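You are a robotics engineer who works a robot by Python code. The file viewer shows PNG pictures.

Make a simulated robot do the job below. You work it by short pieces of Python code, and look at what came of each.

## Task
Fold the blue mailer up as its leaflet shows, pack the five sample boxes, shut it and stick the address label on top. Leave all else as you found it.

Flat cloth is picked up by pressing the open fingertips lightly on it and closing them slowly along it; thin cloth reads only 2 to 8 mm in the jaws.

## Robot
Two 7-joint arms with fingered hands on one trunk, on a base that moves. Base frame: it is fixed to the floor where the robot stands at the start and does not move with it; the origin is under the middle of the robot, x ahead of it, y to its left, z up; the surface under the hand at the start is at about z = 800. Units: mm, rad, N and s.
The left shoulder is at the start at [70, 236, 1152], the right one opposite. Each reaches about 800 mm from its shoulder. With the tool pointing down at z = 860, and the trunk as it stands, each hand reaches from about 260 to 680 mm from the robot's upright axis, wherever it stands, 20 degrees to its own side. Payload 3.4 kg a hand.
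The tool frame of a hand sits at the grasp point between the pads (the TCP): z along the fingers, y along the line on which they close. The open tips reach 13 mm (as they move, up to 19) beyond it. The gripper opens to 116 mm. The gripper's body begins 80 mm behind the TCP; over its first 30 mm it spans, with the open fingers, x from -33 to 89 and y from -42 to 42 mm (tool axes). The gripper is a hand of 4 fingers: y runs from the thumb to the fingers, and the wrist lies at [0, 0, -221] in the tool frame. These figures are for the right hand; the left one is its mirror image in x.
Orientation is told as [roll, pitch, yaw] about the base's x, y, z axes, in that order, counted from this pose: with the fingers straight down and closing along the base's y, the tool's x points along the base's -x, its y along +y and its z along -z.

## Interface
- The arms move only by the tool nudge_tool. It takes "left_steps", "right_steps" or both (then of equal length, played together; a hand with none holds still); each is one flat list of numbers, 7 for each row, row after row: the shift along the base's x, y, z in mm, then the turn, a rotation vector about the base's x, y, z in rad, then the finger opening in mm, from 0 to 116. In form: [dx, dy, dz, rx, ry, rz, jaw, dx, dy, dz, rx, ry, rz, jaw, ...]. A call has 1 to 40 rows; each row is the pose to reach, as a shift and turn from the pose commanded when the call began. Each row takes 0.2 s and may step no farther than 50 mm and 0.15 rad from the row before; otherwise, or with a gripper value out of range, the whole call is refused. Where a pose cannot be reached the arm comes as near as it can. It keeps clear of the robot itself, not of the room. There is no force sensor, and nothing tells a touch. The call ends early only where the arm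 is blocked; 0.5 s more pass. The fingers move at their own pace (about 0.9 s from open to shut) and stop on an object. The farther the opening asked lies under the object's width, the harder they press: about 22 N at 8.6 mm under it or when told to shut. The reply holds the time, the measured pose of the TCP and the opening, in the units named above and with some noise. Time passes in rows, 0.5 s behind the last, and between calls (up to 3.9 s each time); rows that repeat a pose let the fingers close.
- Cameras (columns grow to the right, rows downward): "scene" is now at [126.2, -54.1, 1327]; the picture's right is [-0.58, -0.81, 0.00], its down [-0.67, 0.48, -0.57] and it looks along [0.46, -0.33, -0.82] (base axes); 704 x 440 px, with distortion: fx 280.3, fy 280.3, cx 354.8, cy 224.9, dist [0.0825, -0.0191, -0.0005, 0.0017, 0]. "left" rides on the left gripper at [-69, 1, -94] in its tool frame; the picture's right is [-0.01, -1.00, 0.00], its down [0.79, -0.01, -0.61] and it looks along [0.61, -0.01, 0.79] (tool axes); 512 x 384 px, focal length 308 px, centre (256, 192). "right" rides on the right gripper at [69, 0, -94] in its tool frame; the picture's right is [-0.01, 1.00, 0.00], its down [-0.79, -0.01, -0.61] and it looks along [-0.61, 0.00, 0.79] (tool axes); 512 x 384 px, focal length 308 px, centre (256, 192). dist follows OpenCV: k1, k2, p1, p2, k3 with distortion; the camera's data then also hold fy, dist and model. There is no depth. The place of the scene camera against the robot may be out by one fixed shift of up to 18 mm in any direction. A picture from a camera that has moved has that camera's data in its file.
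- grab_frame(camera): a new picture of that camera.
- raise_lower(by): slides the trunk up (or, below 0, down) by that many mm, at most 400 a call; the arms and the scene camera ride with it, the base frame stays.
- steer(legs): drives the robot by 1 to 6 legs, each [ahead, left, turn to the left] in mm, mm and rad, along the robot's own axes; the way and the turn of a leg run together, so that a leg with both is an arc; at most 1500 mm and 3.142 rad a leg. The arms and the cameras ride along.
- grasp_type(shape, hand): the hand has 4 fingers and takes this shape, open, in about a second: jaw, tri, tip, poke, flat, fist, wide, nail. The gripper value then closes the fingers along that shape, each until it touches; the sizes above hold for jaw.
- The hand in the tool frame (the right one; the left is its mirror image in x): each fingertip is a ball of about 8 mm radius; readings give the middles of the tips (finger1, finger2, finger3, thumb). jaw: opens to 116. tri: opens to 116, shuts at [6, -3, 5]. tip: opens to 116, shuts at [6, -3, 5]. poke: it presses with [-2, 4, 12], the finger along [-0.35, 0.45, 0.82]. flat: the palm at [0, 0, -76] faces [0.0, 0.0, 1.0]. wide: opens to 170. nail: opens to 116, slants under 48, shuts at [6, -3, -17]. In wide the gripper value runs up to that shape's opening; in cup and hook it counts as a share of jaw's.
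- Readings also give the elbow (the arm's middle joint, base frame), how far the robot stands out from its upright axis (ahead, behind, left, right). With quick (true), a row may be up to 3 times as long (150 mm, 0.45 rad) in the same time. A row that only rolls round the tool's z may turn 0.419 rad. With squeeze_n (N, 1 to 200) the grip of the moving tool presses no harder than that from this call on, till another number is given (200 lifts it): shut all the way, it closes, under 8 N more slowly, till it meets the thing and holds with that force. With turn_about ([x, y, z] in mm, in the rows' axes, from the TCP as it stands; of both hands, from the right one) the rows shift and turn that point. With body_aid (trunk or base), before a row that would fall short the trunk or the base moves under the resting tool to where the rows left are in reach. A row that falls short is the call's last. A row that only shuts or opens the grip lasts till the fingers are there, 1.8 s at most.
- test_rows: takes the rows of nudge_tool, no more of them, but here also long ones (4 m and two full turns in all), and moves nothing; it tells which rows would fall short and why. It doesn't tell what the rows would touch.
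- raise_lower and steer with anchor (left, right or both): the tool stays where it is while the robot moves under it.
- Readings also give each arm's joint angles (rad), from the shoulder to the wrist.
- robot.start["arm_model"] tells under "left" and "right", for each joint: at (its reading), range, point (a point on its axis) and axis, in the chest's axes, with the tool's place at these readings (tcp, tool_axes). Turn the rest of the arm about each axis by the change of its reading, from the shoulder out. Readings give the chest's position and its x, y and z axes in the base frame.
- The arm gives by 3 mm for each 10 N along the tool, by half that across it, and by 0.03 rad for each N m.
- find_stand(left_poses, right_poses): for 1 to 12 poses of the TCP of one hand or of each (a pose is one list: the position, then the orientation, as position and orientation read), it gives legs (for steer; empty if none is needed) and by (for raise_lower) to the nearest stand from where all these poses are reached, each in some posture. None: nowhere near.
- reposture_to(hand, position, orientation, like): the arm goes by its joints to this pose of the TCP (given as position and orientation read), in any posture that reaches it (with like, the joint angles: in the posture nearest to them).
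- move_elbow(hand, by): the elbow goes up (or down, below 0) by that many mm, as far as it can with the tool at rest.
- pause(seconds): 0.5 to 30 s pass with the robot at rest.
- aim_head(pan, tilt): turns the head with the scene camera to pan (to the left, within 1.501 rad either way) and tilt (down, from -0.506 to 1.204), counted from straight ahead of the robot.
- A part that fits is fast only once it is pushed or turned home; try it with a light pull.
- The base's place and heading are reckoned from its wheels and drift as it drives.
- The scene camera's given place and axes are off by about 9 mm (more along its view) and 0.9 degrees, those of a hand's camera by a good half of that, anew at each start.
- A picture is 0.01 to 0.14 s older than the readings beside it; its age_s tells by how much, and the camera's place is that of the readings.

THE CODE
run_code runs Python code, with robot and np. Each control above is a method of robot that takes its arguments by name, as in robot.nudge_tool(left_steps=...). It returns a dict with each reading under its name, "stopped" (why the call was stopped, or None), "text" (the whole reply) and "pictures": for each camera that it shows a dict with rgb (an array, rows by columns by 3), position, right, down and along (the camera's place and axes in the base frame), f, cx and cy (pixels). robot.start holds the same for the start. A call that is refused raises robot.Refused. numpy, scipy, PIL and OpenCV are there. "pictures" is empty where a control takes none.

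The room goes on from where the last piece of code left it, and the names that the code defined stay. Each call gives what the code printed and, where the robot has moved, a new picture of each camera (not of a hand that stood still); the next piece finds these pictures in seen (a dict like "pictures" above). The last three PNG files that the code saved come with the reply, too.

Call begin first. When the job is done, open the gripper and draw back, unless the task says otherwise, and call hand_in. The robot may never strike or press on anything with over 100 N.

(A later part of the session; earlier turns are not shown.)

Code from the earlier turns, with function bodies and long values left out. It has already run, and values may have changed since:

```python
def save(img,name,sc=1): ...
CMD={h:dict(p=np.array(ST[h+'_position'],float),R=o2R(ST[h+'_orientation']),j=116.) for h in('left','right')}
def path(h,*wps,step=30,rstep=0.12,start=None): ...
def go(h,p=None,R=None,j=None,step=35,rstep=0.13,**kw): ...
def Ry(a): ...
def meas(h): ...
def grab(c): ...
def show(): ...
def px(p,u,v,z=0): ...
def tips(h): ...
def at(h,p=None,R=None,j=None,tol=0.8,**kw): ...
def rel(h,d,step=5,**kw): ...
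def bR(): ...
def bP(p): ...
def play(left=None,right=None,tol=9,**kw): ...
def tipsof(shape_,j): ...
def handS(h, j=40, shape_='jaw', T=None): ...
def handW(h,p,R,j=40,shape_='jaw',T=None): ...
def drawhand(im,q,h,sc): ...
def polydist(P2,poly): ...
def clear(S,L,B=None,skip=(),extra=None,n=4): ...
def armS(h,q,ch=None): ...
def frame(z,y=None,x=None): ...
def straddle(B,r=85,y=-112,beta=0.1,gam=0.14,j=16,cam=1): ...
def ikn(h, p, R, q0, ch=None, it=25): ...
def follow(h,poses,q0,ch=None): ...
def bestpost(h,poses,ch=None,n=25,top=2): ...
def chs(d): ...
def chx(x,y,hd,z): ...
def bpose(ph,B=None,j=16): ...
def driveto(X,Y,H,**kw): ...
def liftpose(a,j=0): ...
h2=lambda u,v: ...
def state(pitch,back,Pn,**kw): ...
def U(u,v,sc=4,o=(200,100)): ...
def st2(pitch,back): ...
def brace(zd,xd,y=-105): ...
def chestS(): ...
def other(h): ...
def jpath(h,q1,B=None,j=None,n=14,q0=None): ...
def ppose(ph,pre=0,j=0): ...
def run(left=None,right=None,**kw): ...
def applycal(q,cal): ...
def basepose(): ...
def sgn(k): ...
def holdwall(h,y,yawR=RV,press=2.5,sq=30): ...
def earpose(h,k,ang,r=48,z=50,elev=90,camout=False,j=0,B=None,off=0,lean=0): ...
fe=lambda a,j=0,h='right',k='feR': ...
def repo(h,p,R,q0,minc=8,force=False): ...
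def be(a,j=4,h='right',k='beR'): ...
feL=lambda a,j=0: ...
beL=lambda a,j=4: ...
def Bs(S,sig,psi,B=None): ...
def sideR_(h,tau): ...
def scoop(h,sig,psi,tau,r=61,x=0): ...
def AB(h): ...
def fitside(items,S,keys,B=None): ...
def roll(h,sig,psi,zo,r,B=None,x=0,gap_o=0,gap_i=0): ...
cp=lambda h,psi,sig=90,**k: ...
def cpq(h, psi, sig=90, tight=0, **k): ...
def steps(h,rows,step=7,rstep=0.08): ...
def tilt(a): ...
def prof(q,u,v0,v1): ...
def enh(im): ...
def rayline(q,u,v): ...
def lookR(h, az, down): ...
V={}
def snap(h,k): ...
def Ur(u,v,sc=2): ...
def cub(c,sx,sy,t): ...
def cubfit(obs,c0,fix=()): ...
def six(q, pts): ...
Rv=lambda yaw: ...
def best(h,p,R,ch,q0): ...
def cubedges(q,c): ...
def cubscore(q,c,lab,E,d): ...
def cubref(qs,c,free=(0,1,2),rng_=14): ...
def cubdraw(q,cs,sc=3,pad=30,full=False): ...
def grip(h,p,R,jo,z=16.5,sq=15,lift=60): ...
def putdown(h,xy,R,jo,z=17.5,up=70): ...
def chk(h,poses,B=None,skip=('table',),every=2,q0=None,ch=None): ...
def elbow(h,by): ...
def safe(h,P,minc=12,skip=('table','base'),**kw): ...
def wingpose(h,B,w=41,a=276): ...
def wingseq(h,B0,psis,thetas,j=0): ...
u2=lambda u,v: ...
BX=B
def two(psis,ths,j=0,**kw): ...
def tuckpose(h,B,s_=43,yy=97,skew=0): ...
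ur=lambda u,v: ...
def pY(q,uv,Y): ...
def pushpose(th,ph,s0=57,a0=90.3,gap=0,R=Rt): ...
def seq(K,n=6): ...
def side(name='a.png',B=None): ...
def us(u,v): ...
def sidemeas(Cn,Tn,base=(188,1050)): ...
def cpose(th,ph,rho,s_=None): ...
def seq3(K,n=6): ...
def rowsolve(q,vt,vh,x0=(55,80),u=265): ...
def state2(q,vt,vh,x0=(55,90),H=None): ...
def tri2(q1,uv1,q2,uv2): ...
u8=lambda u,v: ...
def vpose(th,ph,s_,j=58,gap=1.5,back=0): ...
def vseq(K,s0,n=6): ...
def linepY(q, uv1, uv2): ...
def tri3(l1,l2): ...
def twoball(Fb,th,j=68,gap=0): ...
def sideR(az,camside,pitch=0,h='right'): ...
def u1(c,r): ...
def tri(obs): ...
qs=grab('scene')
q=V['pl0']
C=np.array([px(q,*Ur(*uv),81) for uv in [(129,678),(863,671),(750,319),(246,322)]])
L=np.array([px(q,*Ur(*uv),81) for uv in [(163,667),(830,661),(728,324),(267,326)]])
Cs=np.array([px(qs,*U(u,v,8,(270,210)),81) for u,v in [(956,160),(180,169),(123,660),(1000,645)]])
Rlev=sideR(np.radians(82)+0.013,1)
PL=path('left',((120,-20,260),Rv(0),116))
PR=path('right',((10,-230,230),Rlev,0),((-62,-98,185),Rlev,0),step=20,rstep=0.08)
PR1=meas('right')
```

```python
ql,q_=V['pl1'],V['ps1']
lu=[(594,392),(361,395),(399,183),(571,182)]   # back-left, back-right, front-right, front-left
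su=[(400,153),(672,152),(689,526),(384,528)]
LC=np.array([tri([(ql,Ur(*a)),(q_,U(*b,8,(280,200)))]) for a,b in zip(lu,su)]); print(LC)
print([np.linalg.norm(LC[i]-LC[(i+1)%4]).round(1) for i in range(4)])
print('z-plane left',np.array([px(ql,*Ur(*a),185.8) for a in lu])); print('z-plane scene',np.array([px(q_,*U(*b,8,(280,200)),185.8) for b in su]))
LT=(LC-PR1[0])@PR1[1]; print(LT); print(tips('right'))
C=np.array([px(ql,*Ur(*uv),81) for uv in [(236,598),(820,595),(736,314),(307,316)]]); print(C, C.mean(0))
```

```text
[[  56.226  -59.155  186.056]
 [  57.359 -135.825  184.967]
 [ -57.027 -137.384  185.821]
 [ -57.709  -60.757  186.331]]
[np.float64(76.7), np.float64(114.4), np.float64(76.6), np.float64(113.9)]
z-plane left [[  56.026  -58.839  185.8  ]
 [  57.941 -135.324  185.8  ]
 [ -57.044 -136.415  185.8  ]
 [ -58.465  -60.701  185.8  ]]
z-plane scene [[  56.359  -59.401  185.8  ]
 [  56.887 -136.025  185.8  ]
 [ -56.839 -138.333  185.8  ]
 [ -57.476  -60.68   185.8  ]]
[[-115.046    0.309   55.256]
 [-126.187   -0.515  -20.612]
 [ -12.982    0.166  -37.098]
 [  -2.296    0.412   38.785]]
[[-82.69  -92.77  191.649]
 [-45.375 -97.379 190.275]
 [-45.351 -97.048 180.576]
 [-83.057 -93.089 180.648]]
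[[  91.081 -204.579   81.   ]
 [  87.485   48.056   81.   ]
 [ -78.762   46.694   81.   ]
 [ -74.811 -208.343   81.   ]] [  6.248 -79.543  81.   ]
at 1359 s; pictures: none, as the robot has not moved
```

```python
BX.update(x=6.2,y=-79.5,yaw=0.017)
LT[:,1]=0
ax=(LT[0]+LT[1]-LT[2]-LT[3]); ax/=np.linalg.norm(ax)          # label's long axis (to the back) in the tool
up=PR1[1].T@np.array([0,0,1.]); up=np.array([0,np.sign(up[1]),0.])
LF=np.c_[ax,np.cross(up,ax),up]                                # label frame in the tool
eb=(LT[0]+LT[1])/2
def place(th,dz=0,dx=0,dy=0):
    R=bR()@Ry(th)@LF.T
    return bP([55.2+dx,-20+dy,82+dz])-R@eb,R
for t in (24,26,28,30): 
    p,R=place(np.radians(t)); print(t,p.round(1),clear(*handW('right',p,R,0),skip=('table',),n=2))
TH=np.radians(28)
p1,R1=place(TH,45); p2,R2=place(TH,10)
P=path('right',(p1,R1,0),(p2,R2,0),step=10,rstep=0.06); safe('right',P,squeeze_n=15)
at('right',p2,R2,step=5)
safe('left',path('left',((125,-98,190),Rv(0),116)))
save(snap('left','pl2'),'a.png',2); V['ps2']=grab('scene'); save(V['ps2']['rgb'][200:310,280:420],'b.png',8); show()
```

```text
24 [ -49.6 -100.2  131.6] [(-1.7, 'lid', 'prox2'), (6.9, 'wingR', 'palm')]
26 [ -47.8 -100.2  135.4] [(2.3, 'lid', 'prox2'), (10.8, 'wingR', 'palm')]
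28 [ -45.8 -100.1  139.2] [(6.3, 'lid', 'prox2'), (13.9, 'tuck', 'prox2')]
30 [ -43.8 -100.1  142.9] [(10.3, 'lid', 'prox2'), (17.2, 'tuck', 'prox2')]
clear 0.71 ((16.3, 'lid', 'prox2'), 12)
clear 0.51 ((96.4, 'back', 'tip2'), 2)
left p [123.7 -97.8 190.8] o [-0.002 -0.003  0.004] w 114.8 jaw err [-1.3  0.2  0.8] [-0.002 -0.003  0.004] q [1.337, 0.127, -1.628, 1.049, -1.735, 1.375, -0.634] elb [-75. 123. 476.]
right p [ -44.7 -100.6  149.5] o [ 1.499  0.485 -0.145] w 0.0 jaw err [ 1.1 -0.5  0.3] [ 0.004  0.001 -0.001] q [0.023, 0.457, -0.653, 1.485, 2.152, -0.906, -1.459] elb [-315. -460.  291.]
t 1364.5 base [-160.4, -525.3, -0.252] chest [-410. -122.  541.]
at 1365 s; pictures: scene, right, left, a.png, b.png
```

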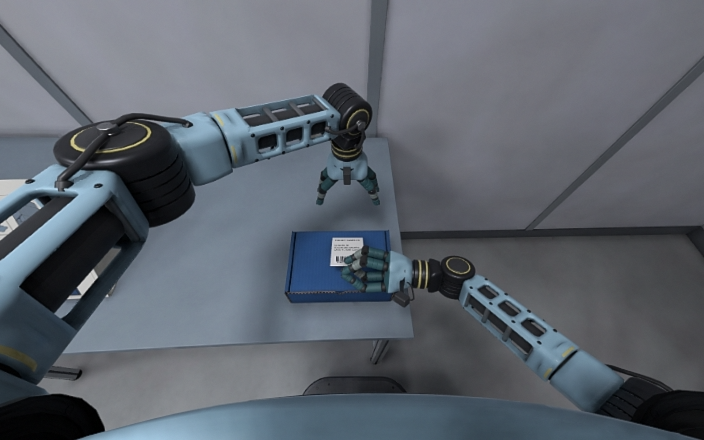

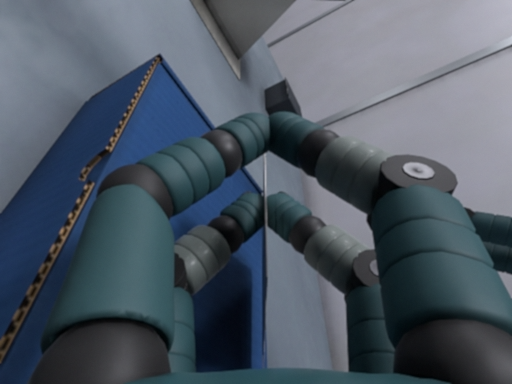

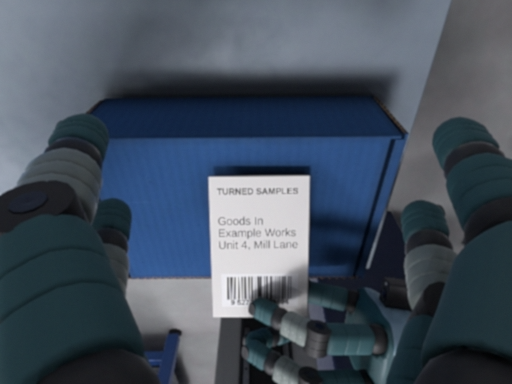

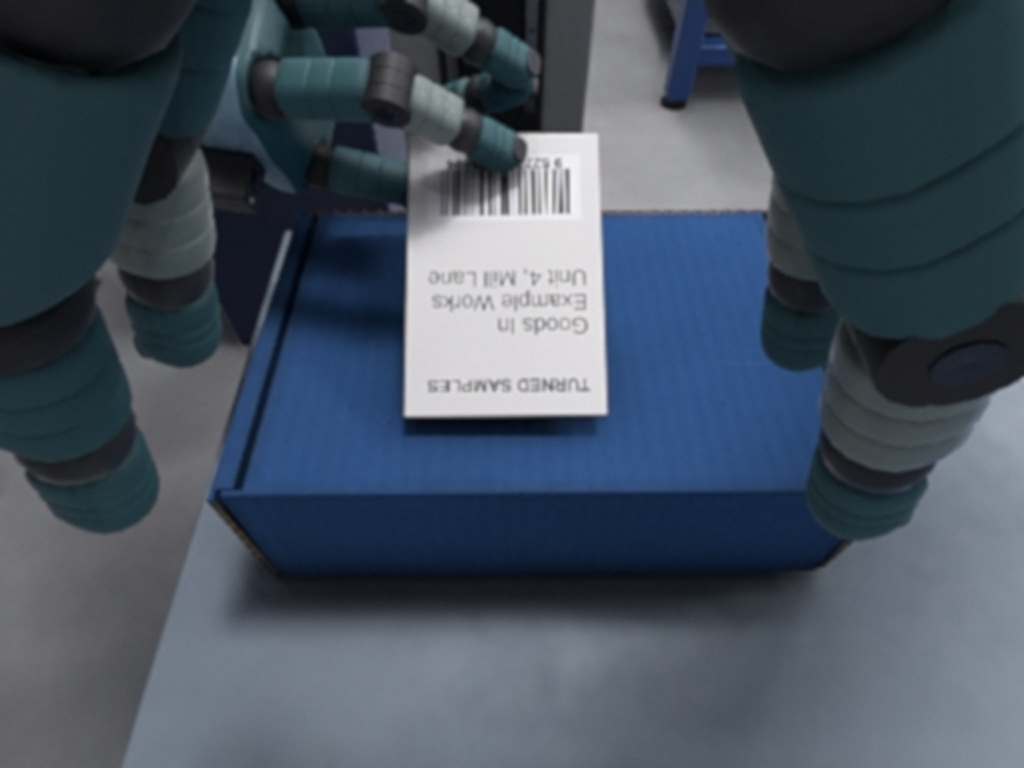

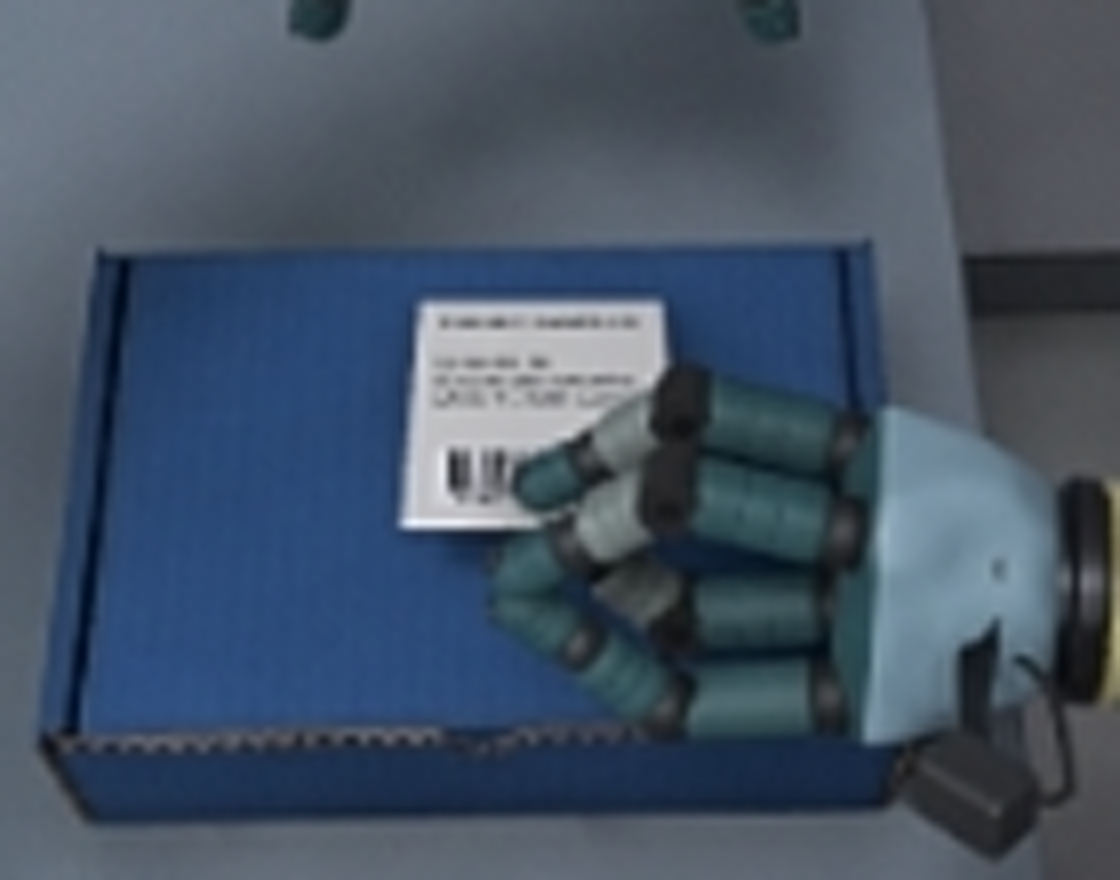

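```python
ql,q_=V['pl2'],V['ps2']
toBox=lambda P:(np.array(P)-[BX['x'],BX['y'],0])@bR()
S8=lambda u,v:U(u,v,8,(280,200))
for a,b in [((608,414),(420,300)),((404,416),(662,300)),((598,133),(400,528)),((240,490),(836,248))]:
    print(toBox(tri([(ql,Ur(*a)),(q_,S8(*b))])))
p,R=meas('right'); print(toBox(p+LT@R.T))
print(toBox(tri([(V['pl0'],Ur(163,667)),(q_,S8(836,248))])),toBox(tri([(V['pl0'],Ur(830,661)),(q_,S8(130,257))])))
print(toBox(tri([(V['pl0'],Ur(267,326)),(q_,S8(877,712))])),toBox(tri([(V['pl0'],Ur(728,324)),(q_,S8(82,730))])))
```

```text
[55.215 20.155 93.167]
[ 54.625 -56.619  91.77 ]
[-45.917  19.747 146.228]
[  79.432 -115.274   80.911]
[[ 56.242  18.064  92.358]
 [ 56.267 -58.617  91.979]
 [-44.679 -58.781 145.802]
 [-44.306  17.85  145.968]]
[  79.743 -115.387   80.323] [ 79.795 115.783  80.762]
[ -77.465 -115.141   81.589] [-78.087 114.891  80.544]
at 1365 s; pictures: none, as the robot has not moved
```

```python
safe('left',path('left',(bP([100,-20,140]),Rv(0.017),100)))
rel('right',[0,-0.5,-7],step=3); a=snap('left','pl3')
rel('right',[0,0,-4],step=2); b=snap('left','pl4'); V['pr4']=grab('right')
save(np.vstack([a[120:300,100:412],b[120:300,100:412]]),'a.png',3); save(np.rot90(V['pr4']['rgb'],2).copy(),'b.png',2); show(); p,R=meas('right'); print(toBox(p+LT@R.T))
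```

```text
clear 0.51 ((45.1, 'back', 'tip1'), 1)
left p [104.2 -98.1 140.1] o [-0.    -0.002  0.01 ] w 100.7 jaw err [-2.4 -0.3  0.1] [ 0.    -0.002 -0.007] q [1.253, 0.131, -1.679, 1.063, -1.785, 1.288, -0.588] elb [-87. 127. 449.]
right p [ -46.5 -100.4  137.9] o [ 1.501  0.484 -0.146] w 0.0 jaw err [-0.7  0.2 -0.3] [ 0.006 -0.    -0.002] q [0.026, 0.435, -0.648, 1.431, 2.155, -0.93, -1.496] elb [-311. -452.  288.]
t 1368.5 base [-160.4, -525.3, -0.252] chest [-411. -122.  541.]
[[ 54.593  18.114  80.955]
 [ 54.471 -58.566  80.455]
 [-46.543 -58.619 134.149]
 [-46.023  18.01  134.438]]
at 1369 s; pictures: scene, right, left, a.png, b.png
```

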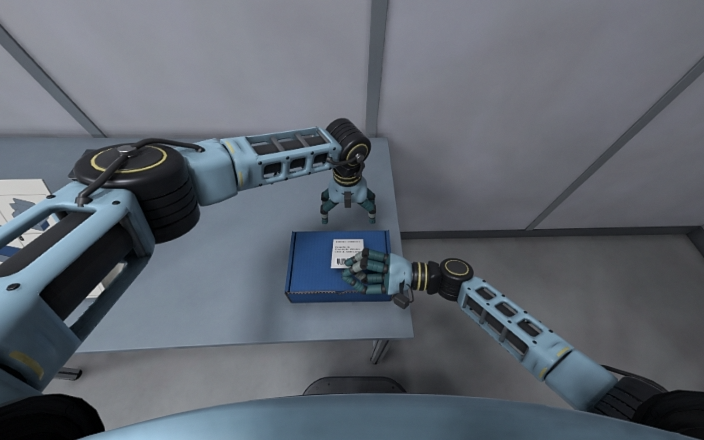

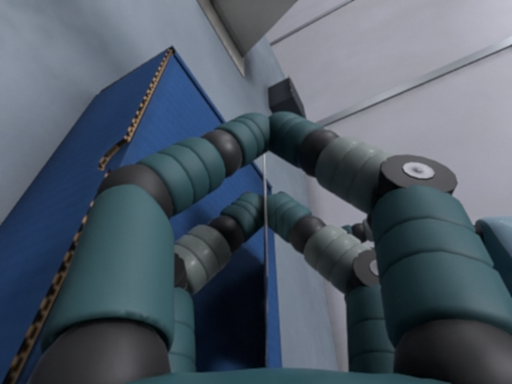

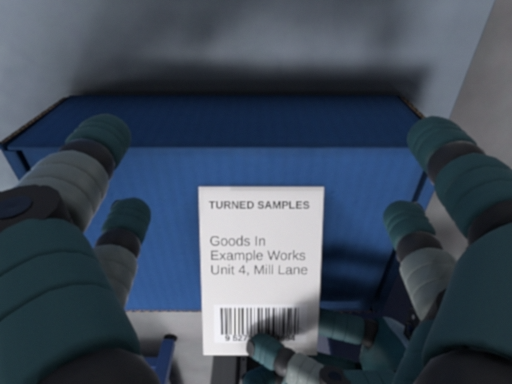

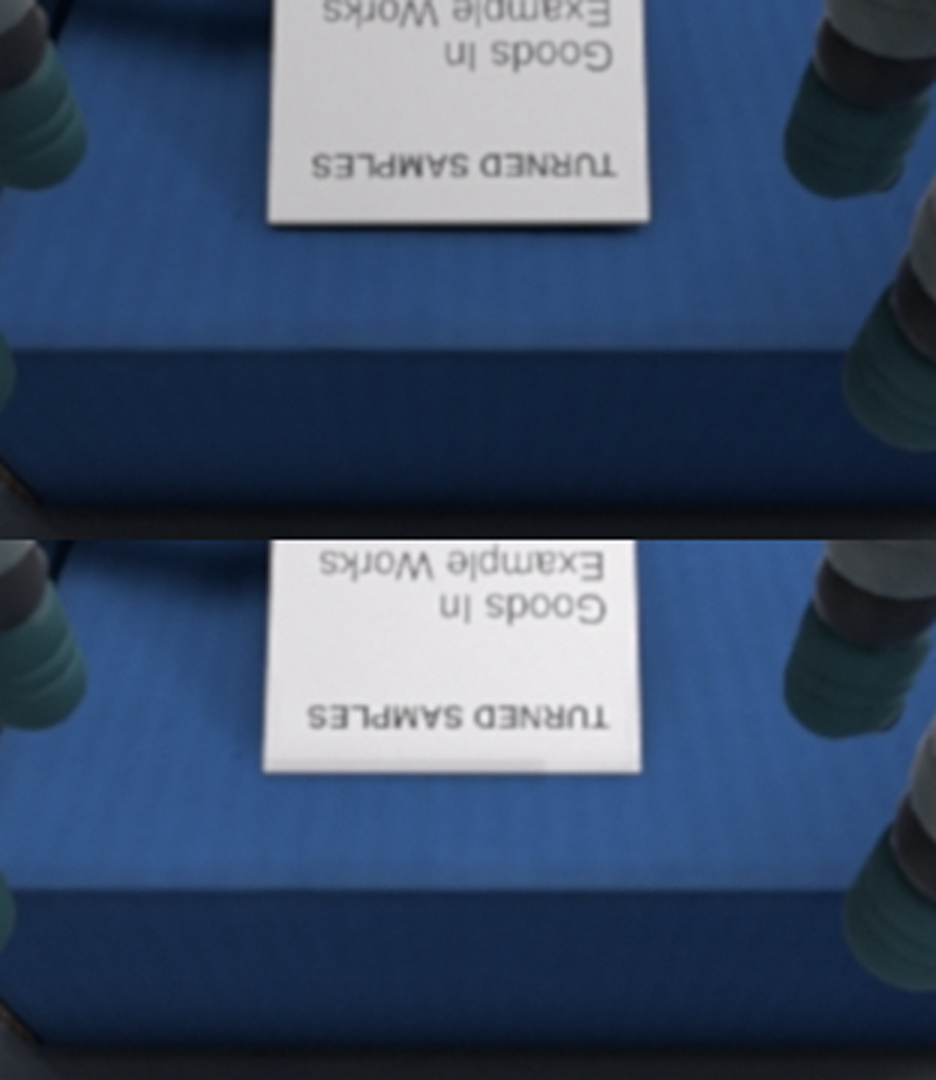

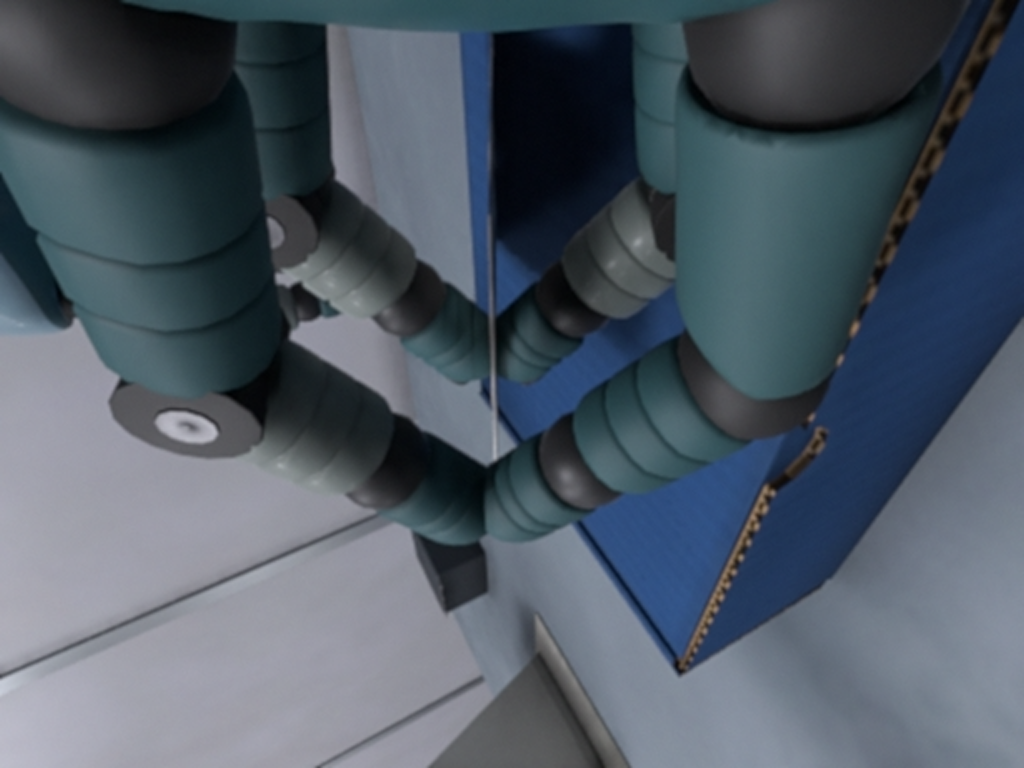

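```python
go('left',bP([86,-20,112]),Rv(0.017),40,step=12)
at('left',bP([80,-20,104]),Rv(0.017),step=6); print(toBox(tips('left')))
t=toBox(tips('left')); fr=t[np.argsort(t[:,0])[:2]].mean(0); print(fr)
rel('left',bR()@np.array([60.5-fr[0],-20-fr[1],90.0-fr[2]]),step=3); print(toBox(tips('left')))
save(snap('left','pl5'),'a.png',2); V['ps5']=grab('scene'); save(V['ps5']['rgb'][200:310,280:420],'b.png',8); show()
```

```text
[[ 99.144   7.589  98.538]
 [ 61.652   8.751  98.363]
 [ 61.166 -46.247  98.963]
 [ 97.956 -48.204  97.637]]
[ 61.409 -18.748  98.663]
[[ 97.74    5.38   92.838]
 [ 60.247   6.543  92.663]
 [ 59.761 -48.455  93.263]
 [ 96.551 -50.413  91.937]]
left p [ 84.8 -99.8  97.1] o [-0.    -0.002  0.01 ] w 39.5 jaw err [-0.8 -0.4  1.8] [ 0.    -0.002 -0.007] q [1.18, 0.119, -1.721, 1.051, -1.831, 1.213, -0.559] elb [-94. 122. 430.]
right p [ -46.6 -100.5  137.9] o [ 1.499  0.485 -0.146] w 0.0 jaw err [-0.8  0.2 -0.3] [ 0.004  0.001 -0.002] q [0.026, 0.435, -0.648, 1.431, 2.155, -0.93, -1.496] elb [-311. -452.  288.]
t 1372.6 base [-160.4, -525.3, -0.252] chest [-411. -122.  541.]
at 1373 s; pictures: scene, left, a.png, b.png
```

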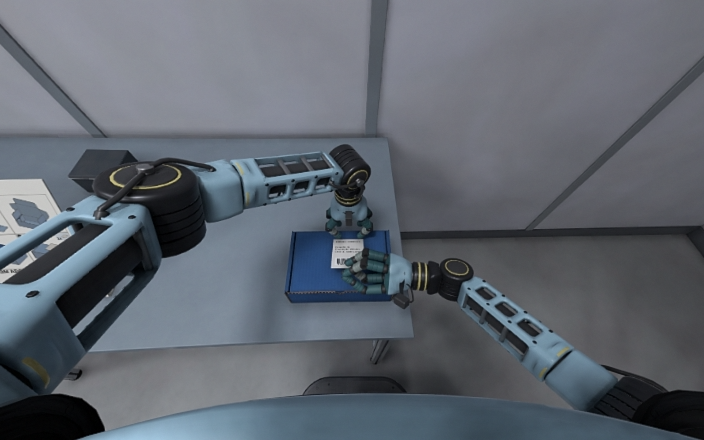

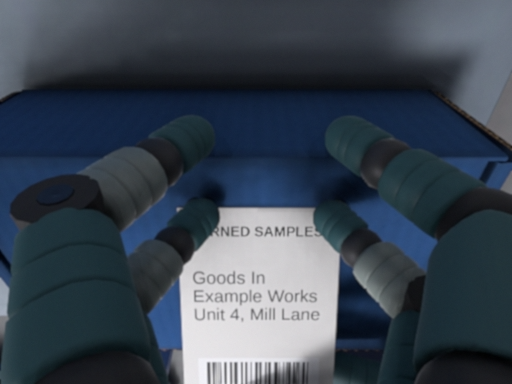

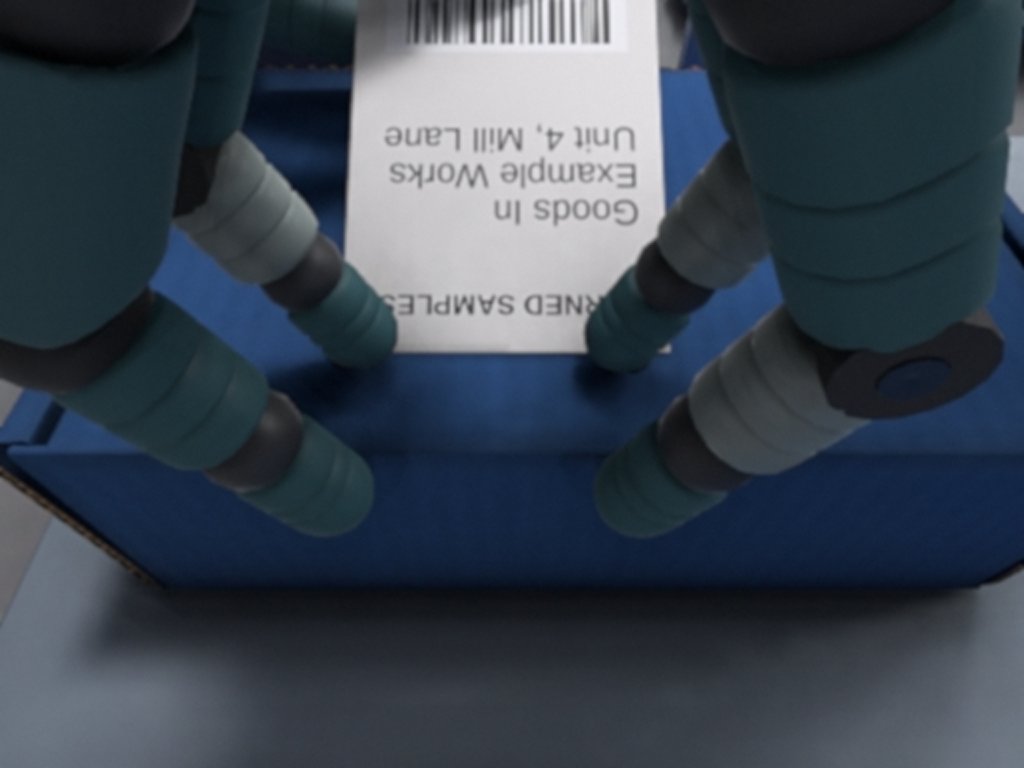

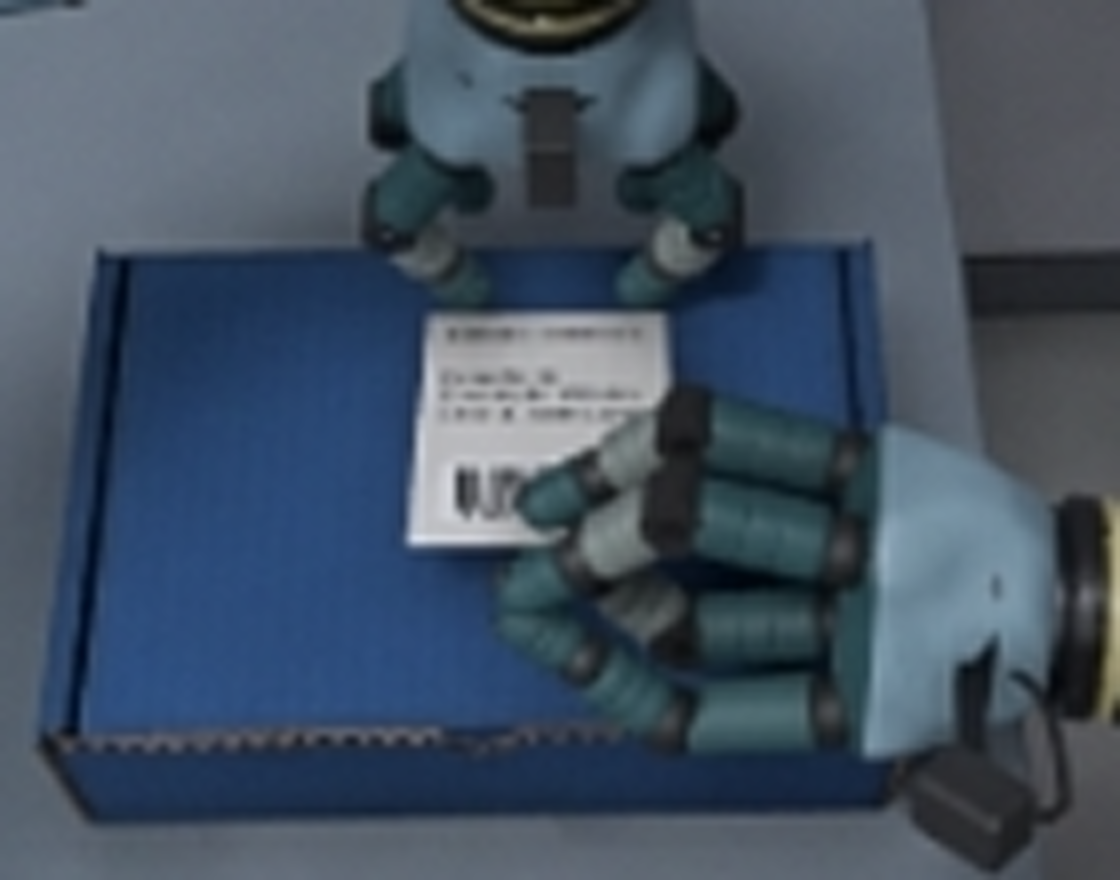

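```python
rel('left',[0,0,-3],step=2); print(toBox(tips('left')))
nrm=bR()@Ry(TH)@np.array([0,0,1.]); alo=bR()@Ry(TH)@np.array([1,0,0.])
p0=CMD['right']['p'].copy(); R=CMD['right']['R']
play(right=[(p0,R,4),(p0+nrm*1,R,7),(p0+nrm*2.5,R,10),(p0+nrm*3.5,R,12),(p0+nrm*3.5,R,12)])
save(snap('left','pl6'),'a.png',2); V['pr6']=grab('right'); save(np.rot90(V['pr6']['rgb'],2).copy(),'b.png',2); show(); print(toBox(tips('right')))
```

```text
[[ 98.709   6.449  90.438]
 [ 60.508   6.716  91.462]
 [ 60.73  -47.387  90.863]
 [ 97.52  -49.344  89.537]]
left p [ 85.8 -98.8  94.8] o [-0.    -0.002  0.01 ] w 39.4 jaw err [0.2 0.6 2.5] [ 0.    -0.002 -0.007] q [1.176, 0.115, -1.721, 1.042, -1.831, 1.211, -0.564] elb [-94. 120. 430.]
right p [ -43.6 -101.2  141.4] o [ 1.497  0.485 -0.145] w 11.2 jaw err [ 0.6 -0.6  0.1] [0.003 0.001 0.   ] q [0.031, 0.438, -0.648, 1.44, 2.154, -0.927, -1.485] elb [-313. -456.  287.]
t 1375.3 base [-160.4, -525.3, -0.252] chest [-411. -122.  541.]
[[-59.547 -13.32  162.513]
 [-26.216 -18.812 144.035]
 [-39.252 -19.133 119.933]
 [-72.546 -12.494 137.488]]
at 1375 s; pictures: scene, right, a.png, b.png
```

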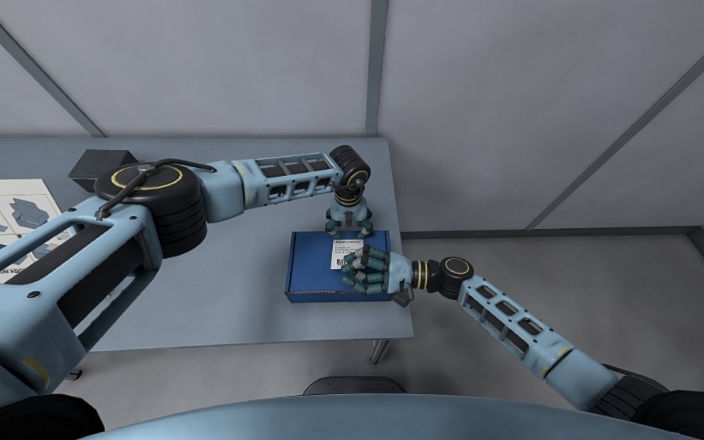

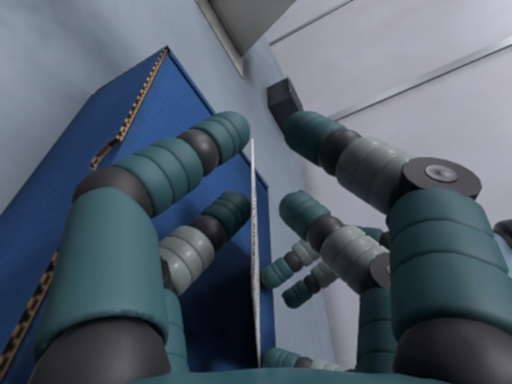

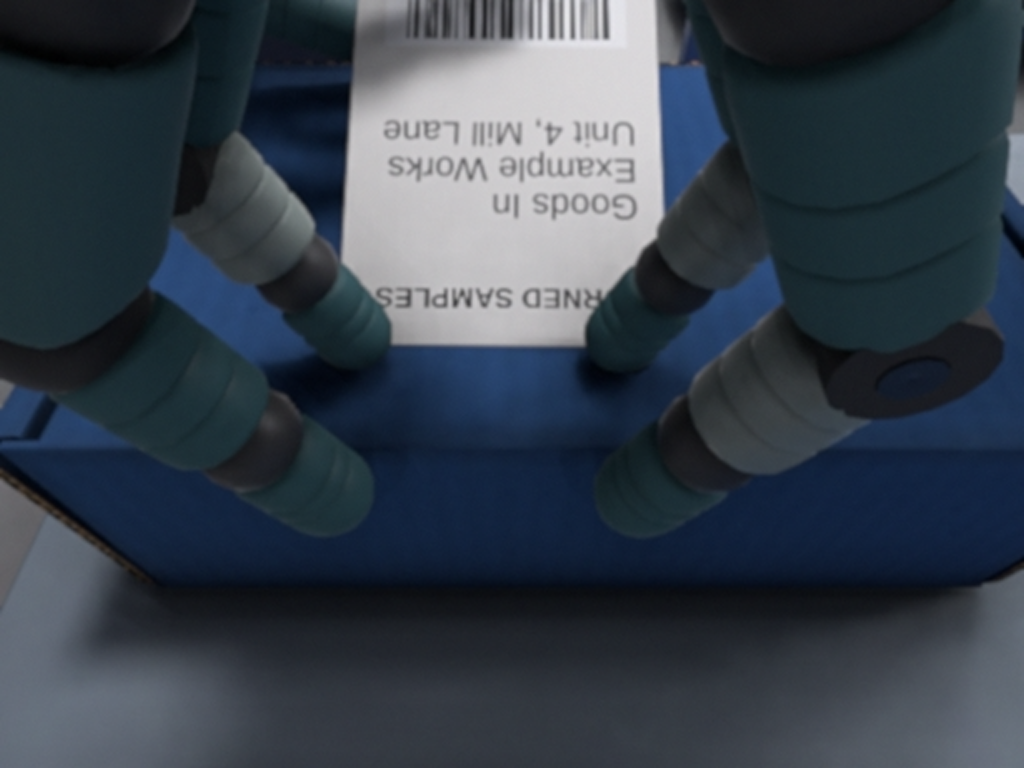

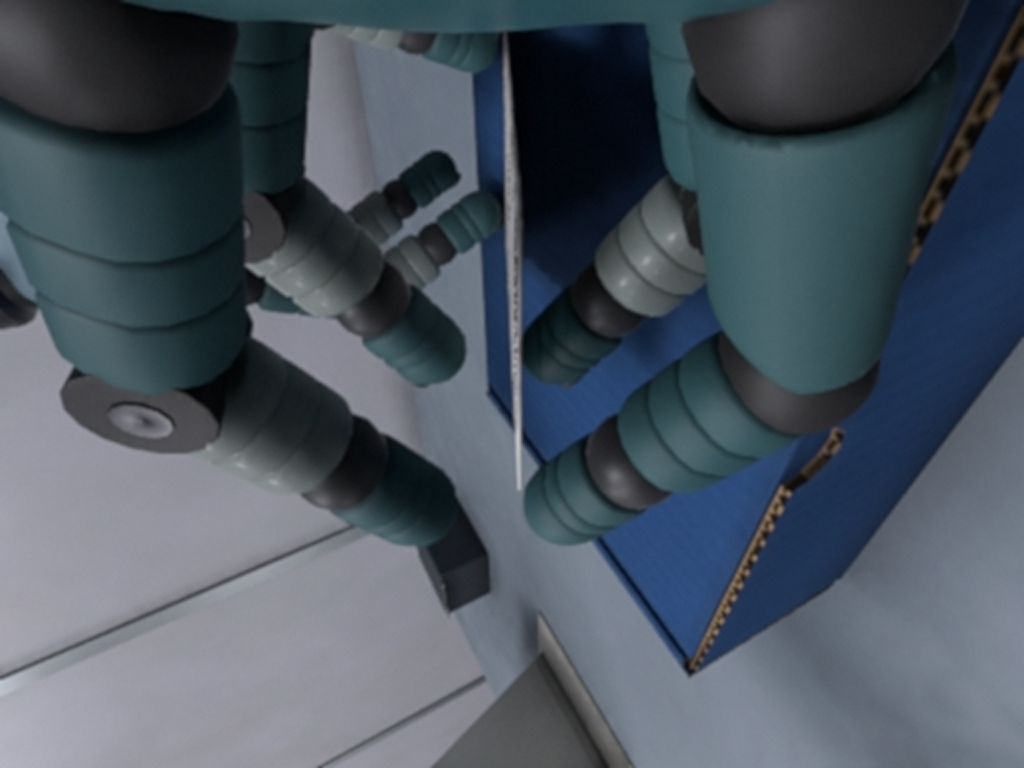

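```python
rel('right',-alo*4,step=4)
b=snap('left','pl7'); a=np.rot90(V['pl6']['rgb'],2)
save(np.vstack([a[0:200,130:382],b[0:200,130:382]]),'a.png',3); V['pr7']=grab('right'); save(np.rot90(V['pr7']['rgb'],2).copy(),'b.png',2); show()
```

```text
left p [ 85.8 -98.8  94.3] o [-0.    -0.002  0.01 ] w 39.4 jaw err [0.2 0.6 2. ] [ 0.    -0.002 -0.007] q [1.175, 0.113, -1.721, 1.038, -1.831, 1.21, -0.565] elb [-94. 120. 430.]
right p [ -48.1 -100.8  144.1] o [ 1.498  0.486 -0.144] w 11.2 jaw err [-0.4 -0.1  0.9] [0.004 0.002 0.001] q [0.019, 0.443, -0.648, 1.461, 2.15, -0.918, -1.478] elb [-315. -458.  289.]
t 1376.5 base [-160.4, -525.3, -0.252] chest [-411. -122.  541.]
at 1377 s; pictures: scene, right, a.png, b.png
```

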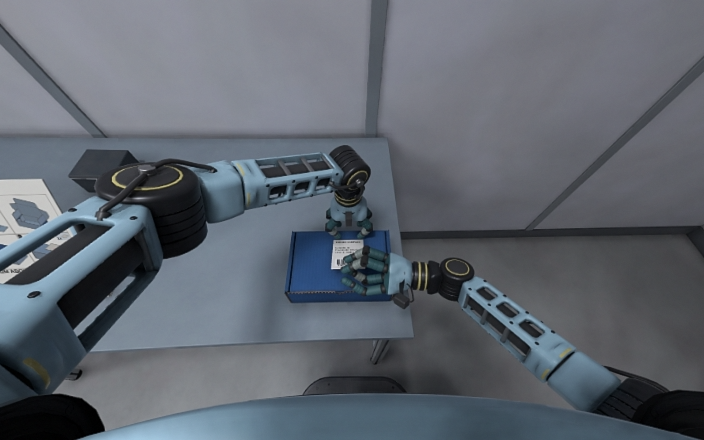

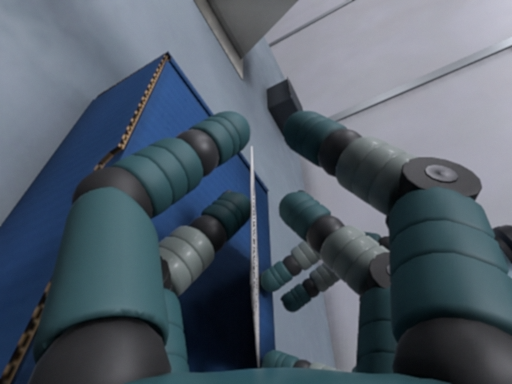

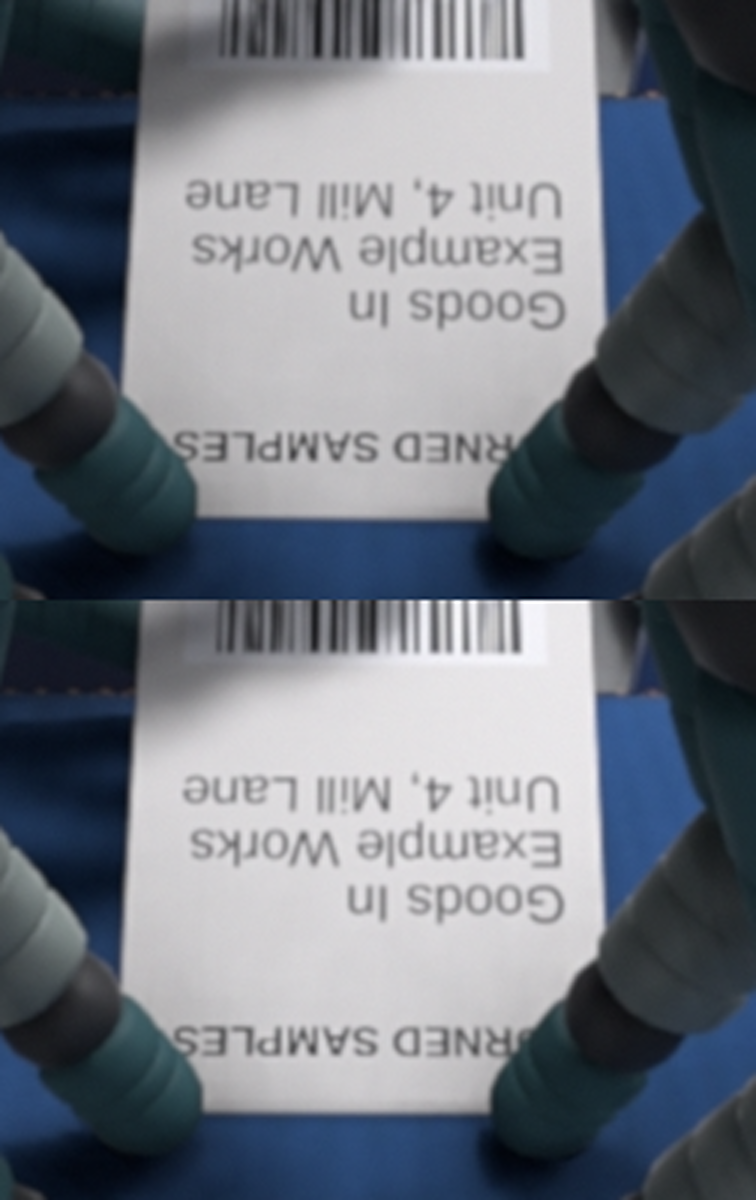

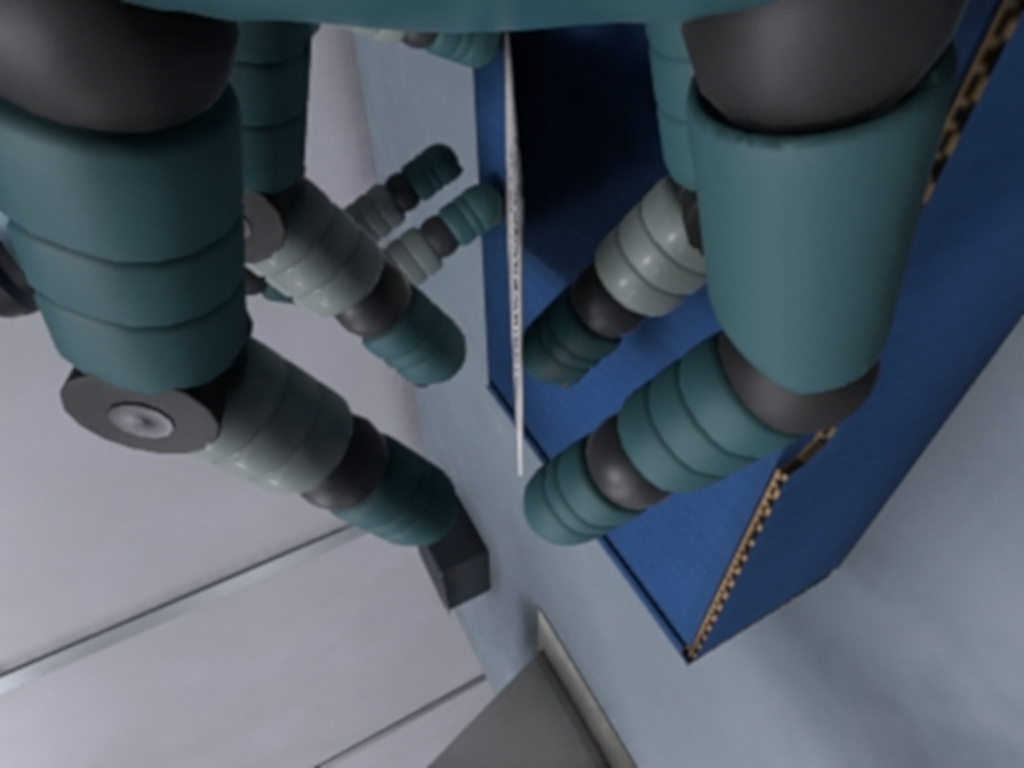

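```python
p0=CMD['right']['p'].copy(); R=CMD['right']['R']
P=[(p0-alo*20,R,12),(p0-alo*40,R,12),(p0-alo*50+[0,0,5],R,12)]
print(chk('right',P,every=1,skip=('table','base')))
run(right=P)
save(snap('left','pl8'),'a.png',2); V['ps8']=grab('scene'); save(V['ps8']['rgb'][200:310,280:420],'b.png',8); show()
```

```text
(0.72, [((16.2, 'lid', 'prox2'), 0), ((30.7, 'front', 'prox2'), 1)])
left p [ 85.8 -98.6  94.3] o [0.001 0.    0.01 ] w 39.2 jaw err [0.1 0.8 2. ] [ 0.001  0.    -0.007] q [1.173, 0.112, -1.723, 1.033, -1.831, 1.21, -0.567] elb [-94. 122. 434.]
right p [ -90.6 -101.6  171.8] o [ 1.497  0.487 -0.145] w 11.2 jaw err [ 1.3 -0.2  0.2] [0.003 0.003 0.   ] q [-0.115, 0.565, -0.654, 1.717, 2.143, -0.81, -1.431] elb [-343. -486.  300.]
t 1378.2 base [-160.4, -525.3, -0.252] chest [-413. -121.  542.]
at 1378 s; pictures: scene, right, a.png, b.png
```

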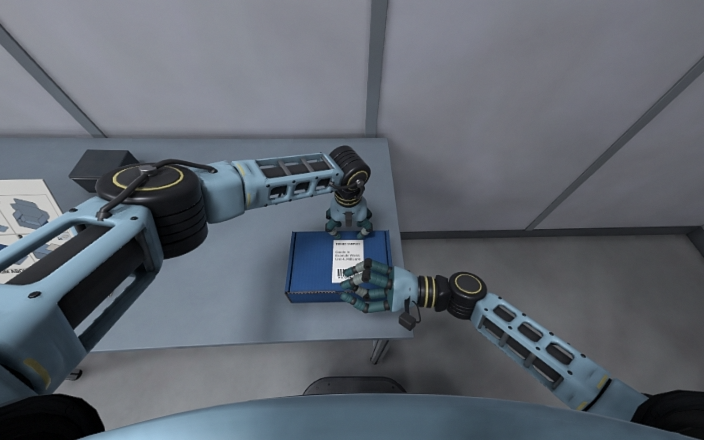

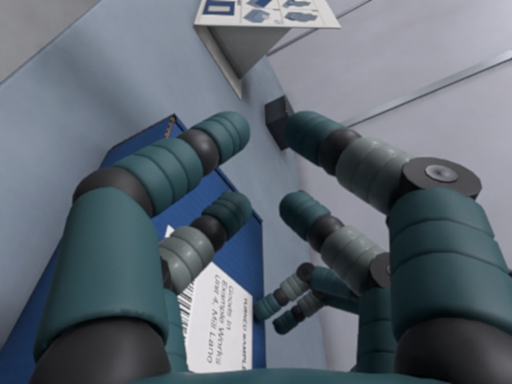

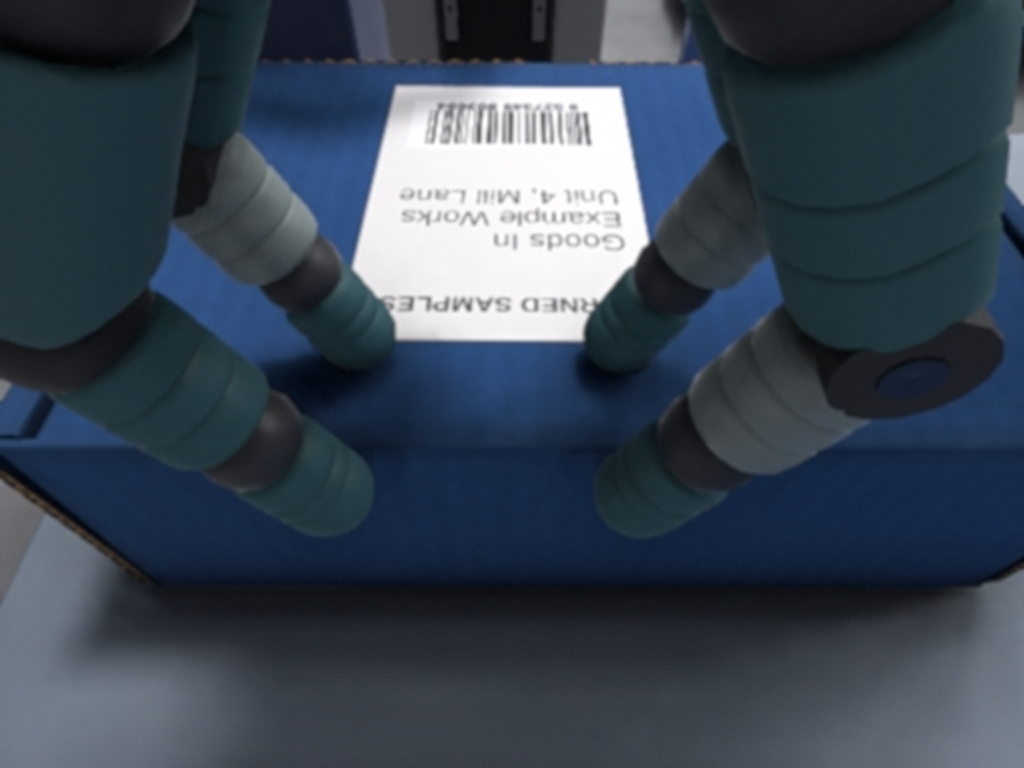

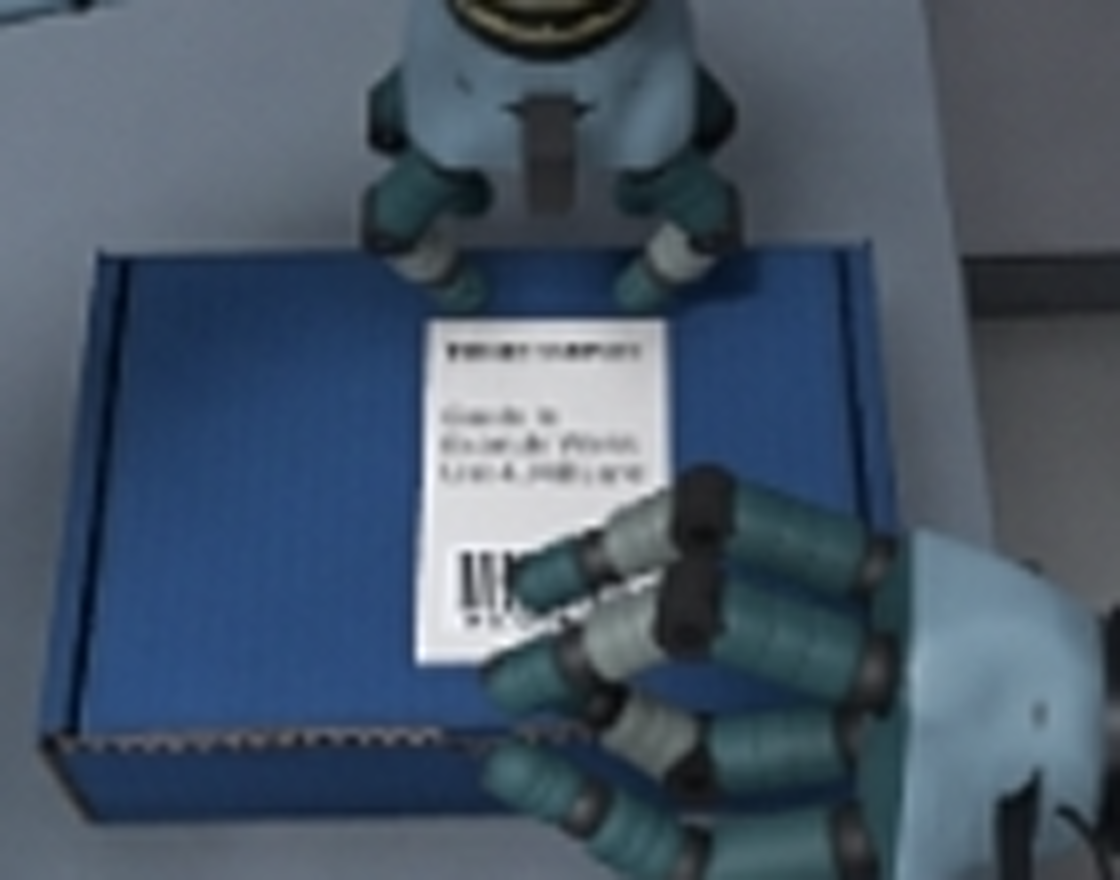

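```python
p0=CMD['right']['p'].copy()
safe('right',path('right',(p0+[-15,-60,40],None,60),(p0+[0,-230,40],Rlev,100)))
safe('left',path('left',(CMD['left']['p']+[0,0,25],None,40),(bP([64,-10,215]),Rv(0.017),116)),minc=-3)
save(snap('left','pl9'),'a.png',2); V['ps9']=grab('scene'); save(V['ps9']['rgb'][200:310,280:420],'b.png',8); show()
```

```text
clear 0.45 ((55.0, 'front', 'prox2'), 0)
clear 0.54 ((22.4, 'lid', 'tip1'), 0)
left p [ 69.9 -90.2 217.6] o [-0.    -0.002  0.01 ] w 115.7 jaw err [-0.4 -1.8  2.6] [ 0.    -0.002 -0.007] q [1.375, 0.3, -1.632, 1.438, -1.745, 1.428, -0.414] elb [-82. 176. 487.]
right p [ -91.7 -329.6  212.2] o [ 1.575  0.002 -0.128] w 100.2 jaw err [0.2 1.8 0.6] [ 0.004  0.001 -0.001] q [-0.408, 0.843, -0.093, 1.614, 2.477, -1.354, -2.03] elb [-389. -559.  360.]
t 1383.4 base [-160.4, -525.3, -0.252] chest [-411. -121.  541.]
at 1383 s; pictures: scene, right, left, a.png, b.png
```

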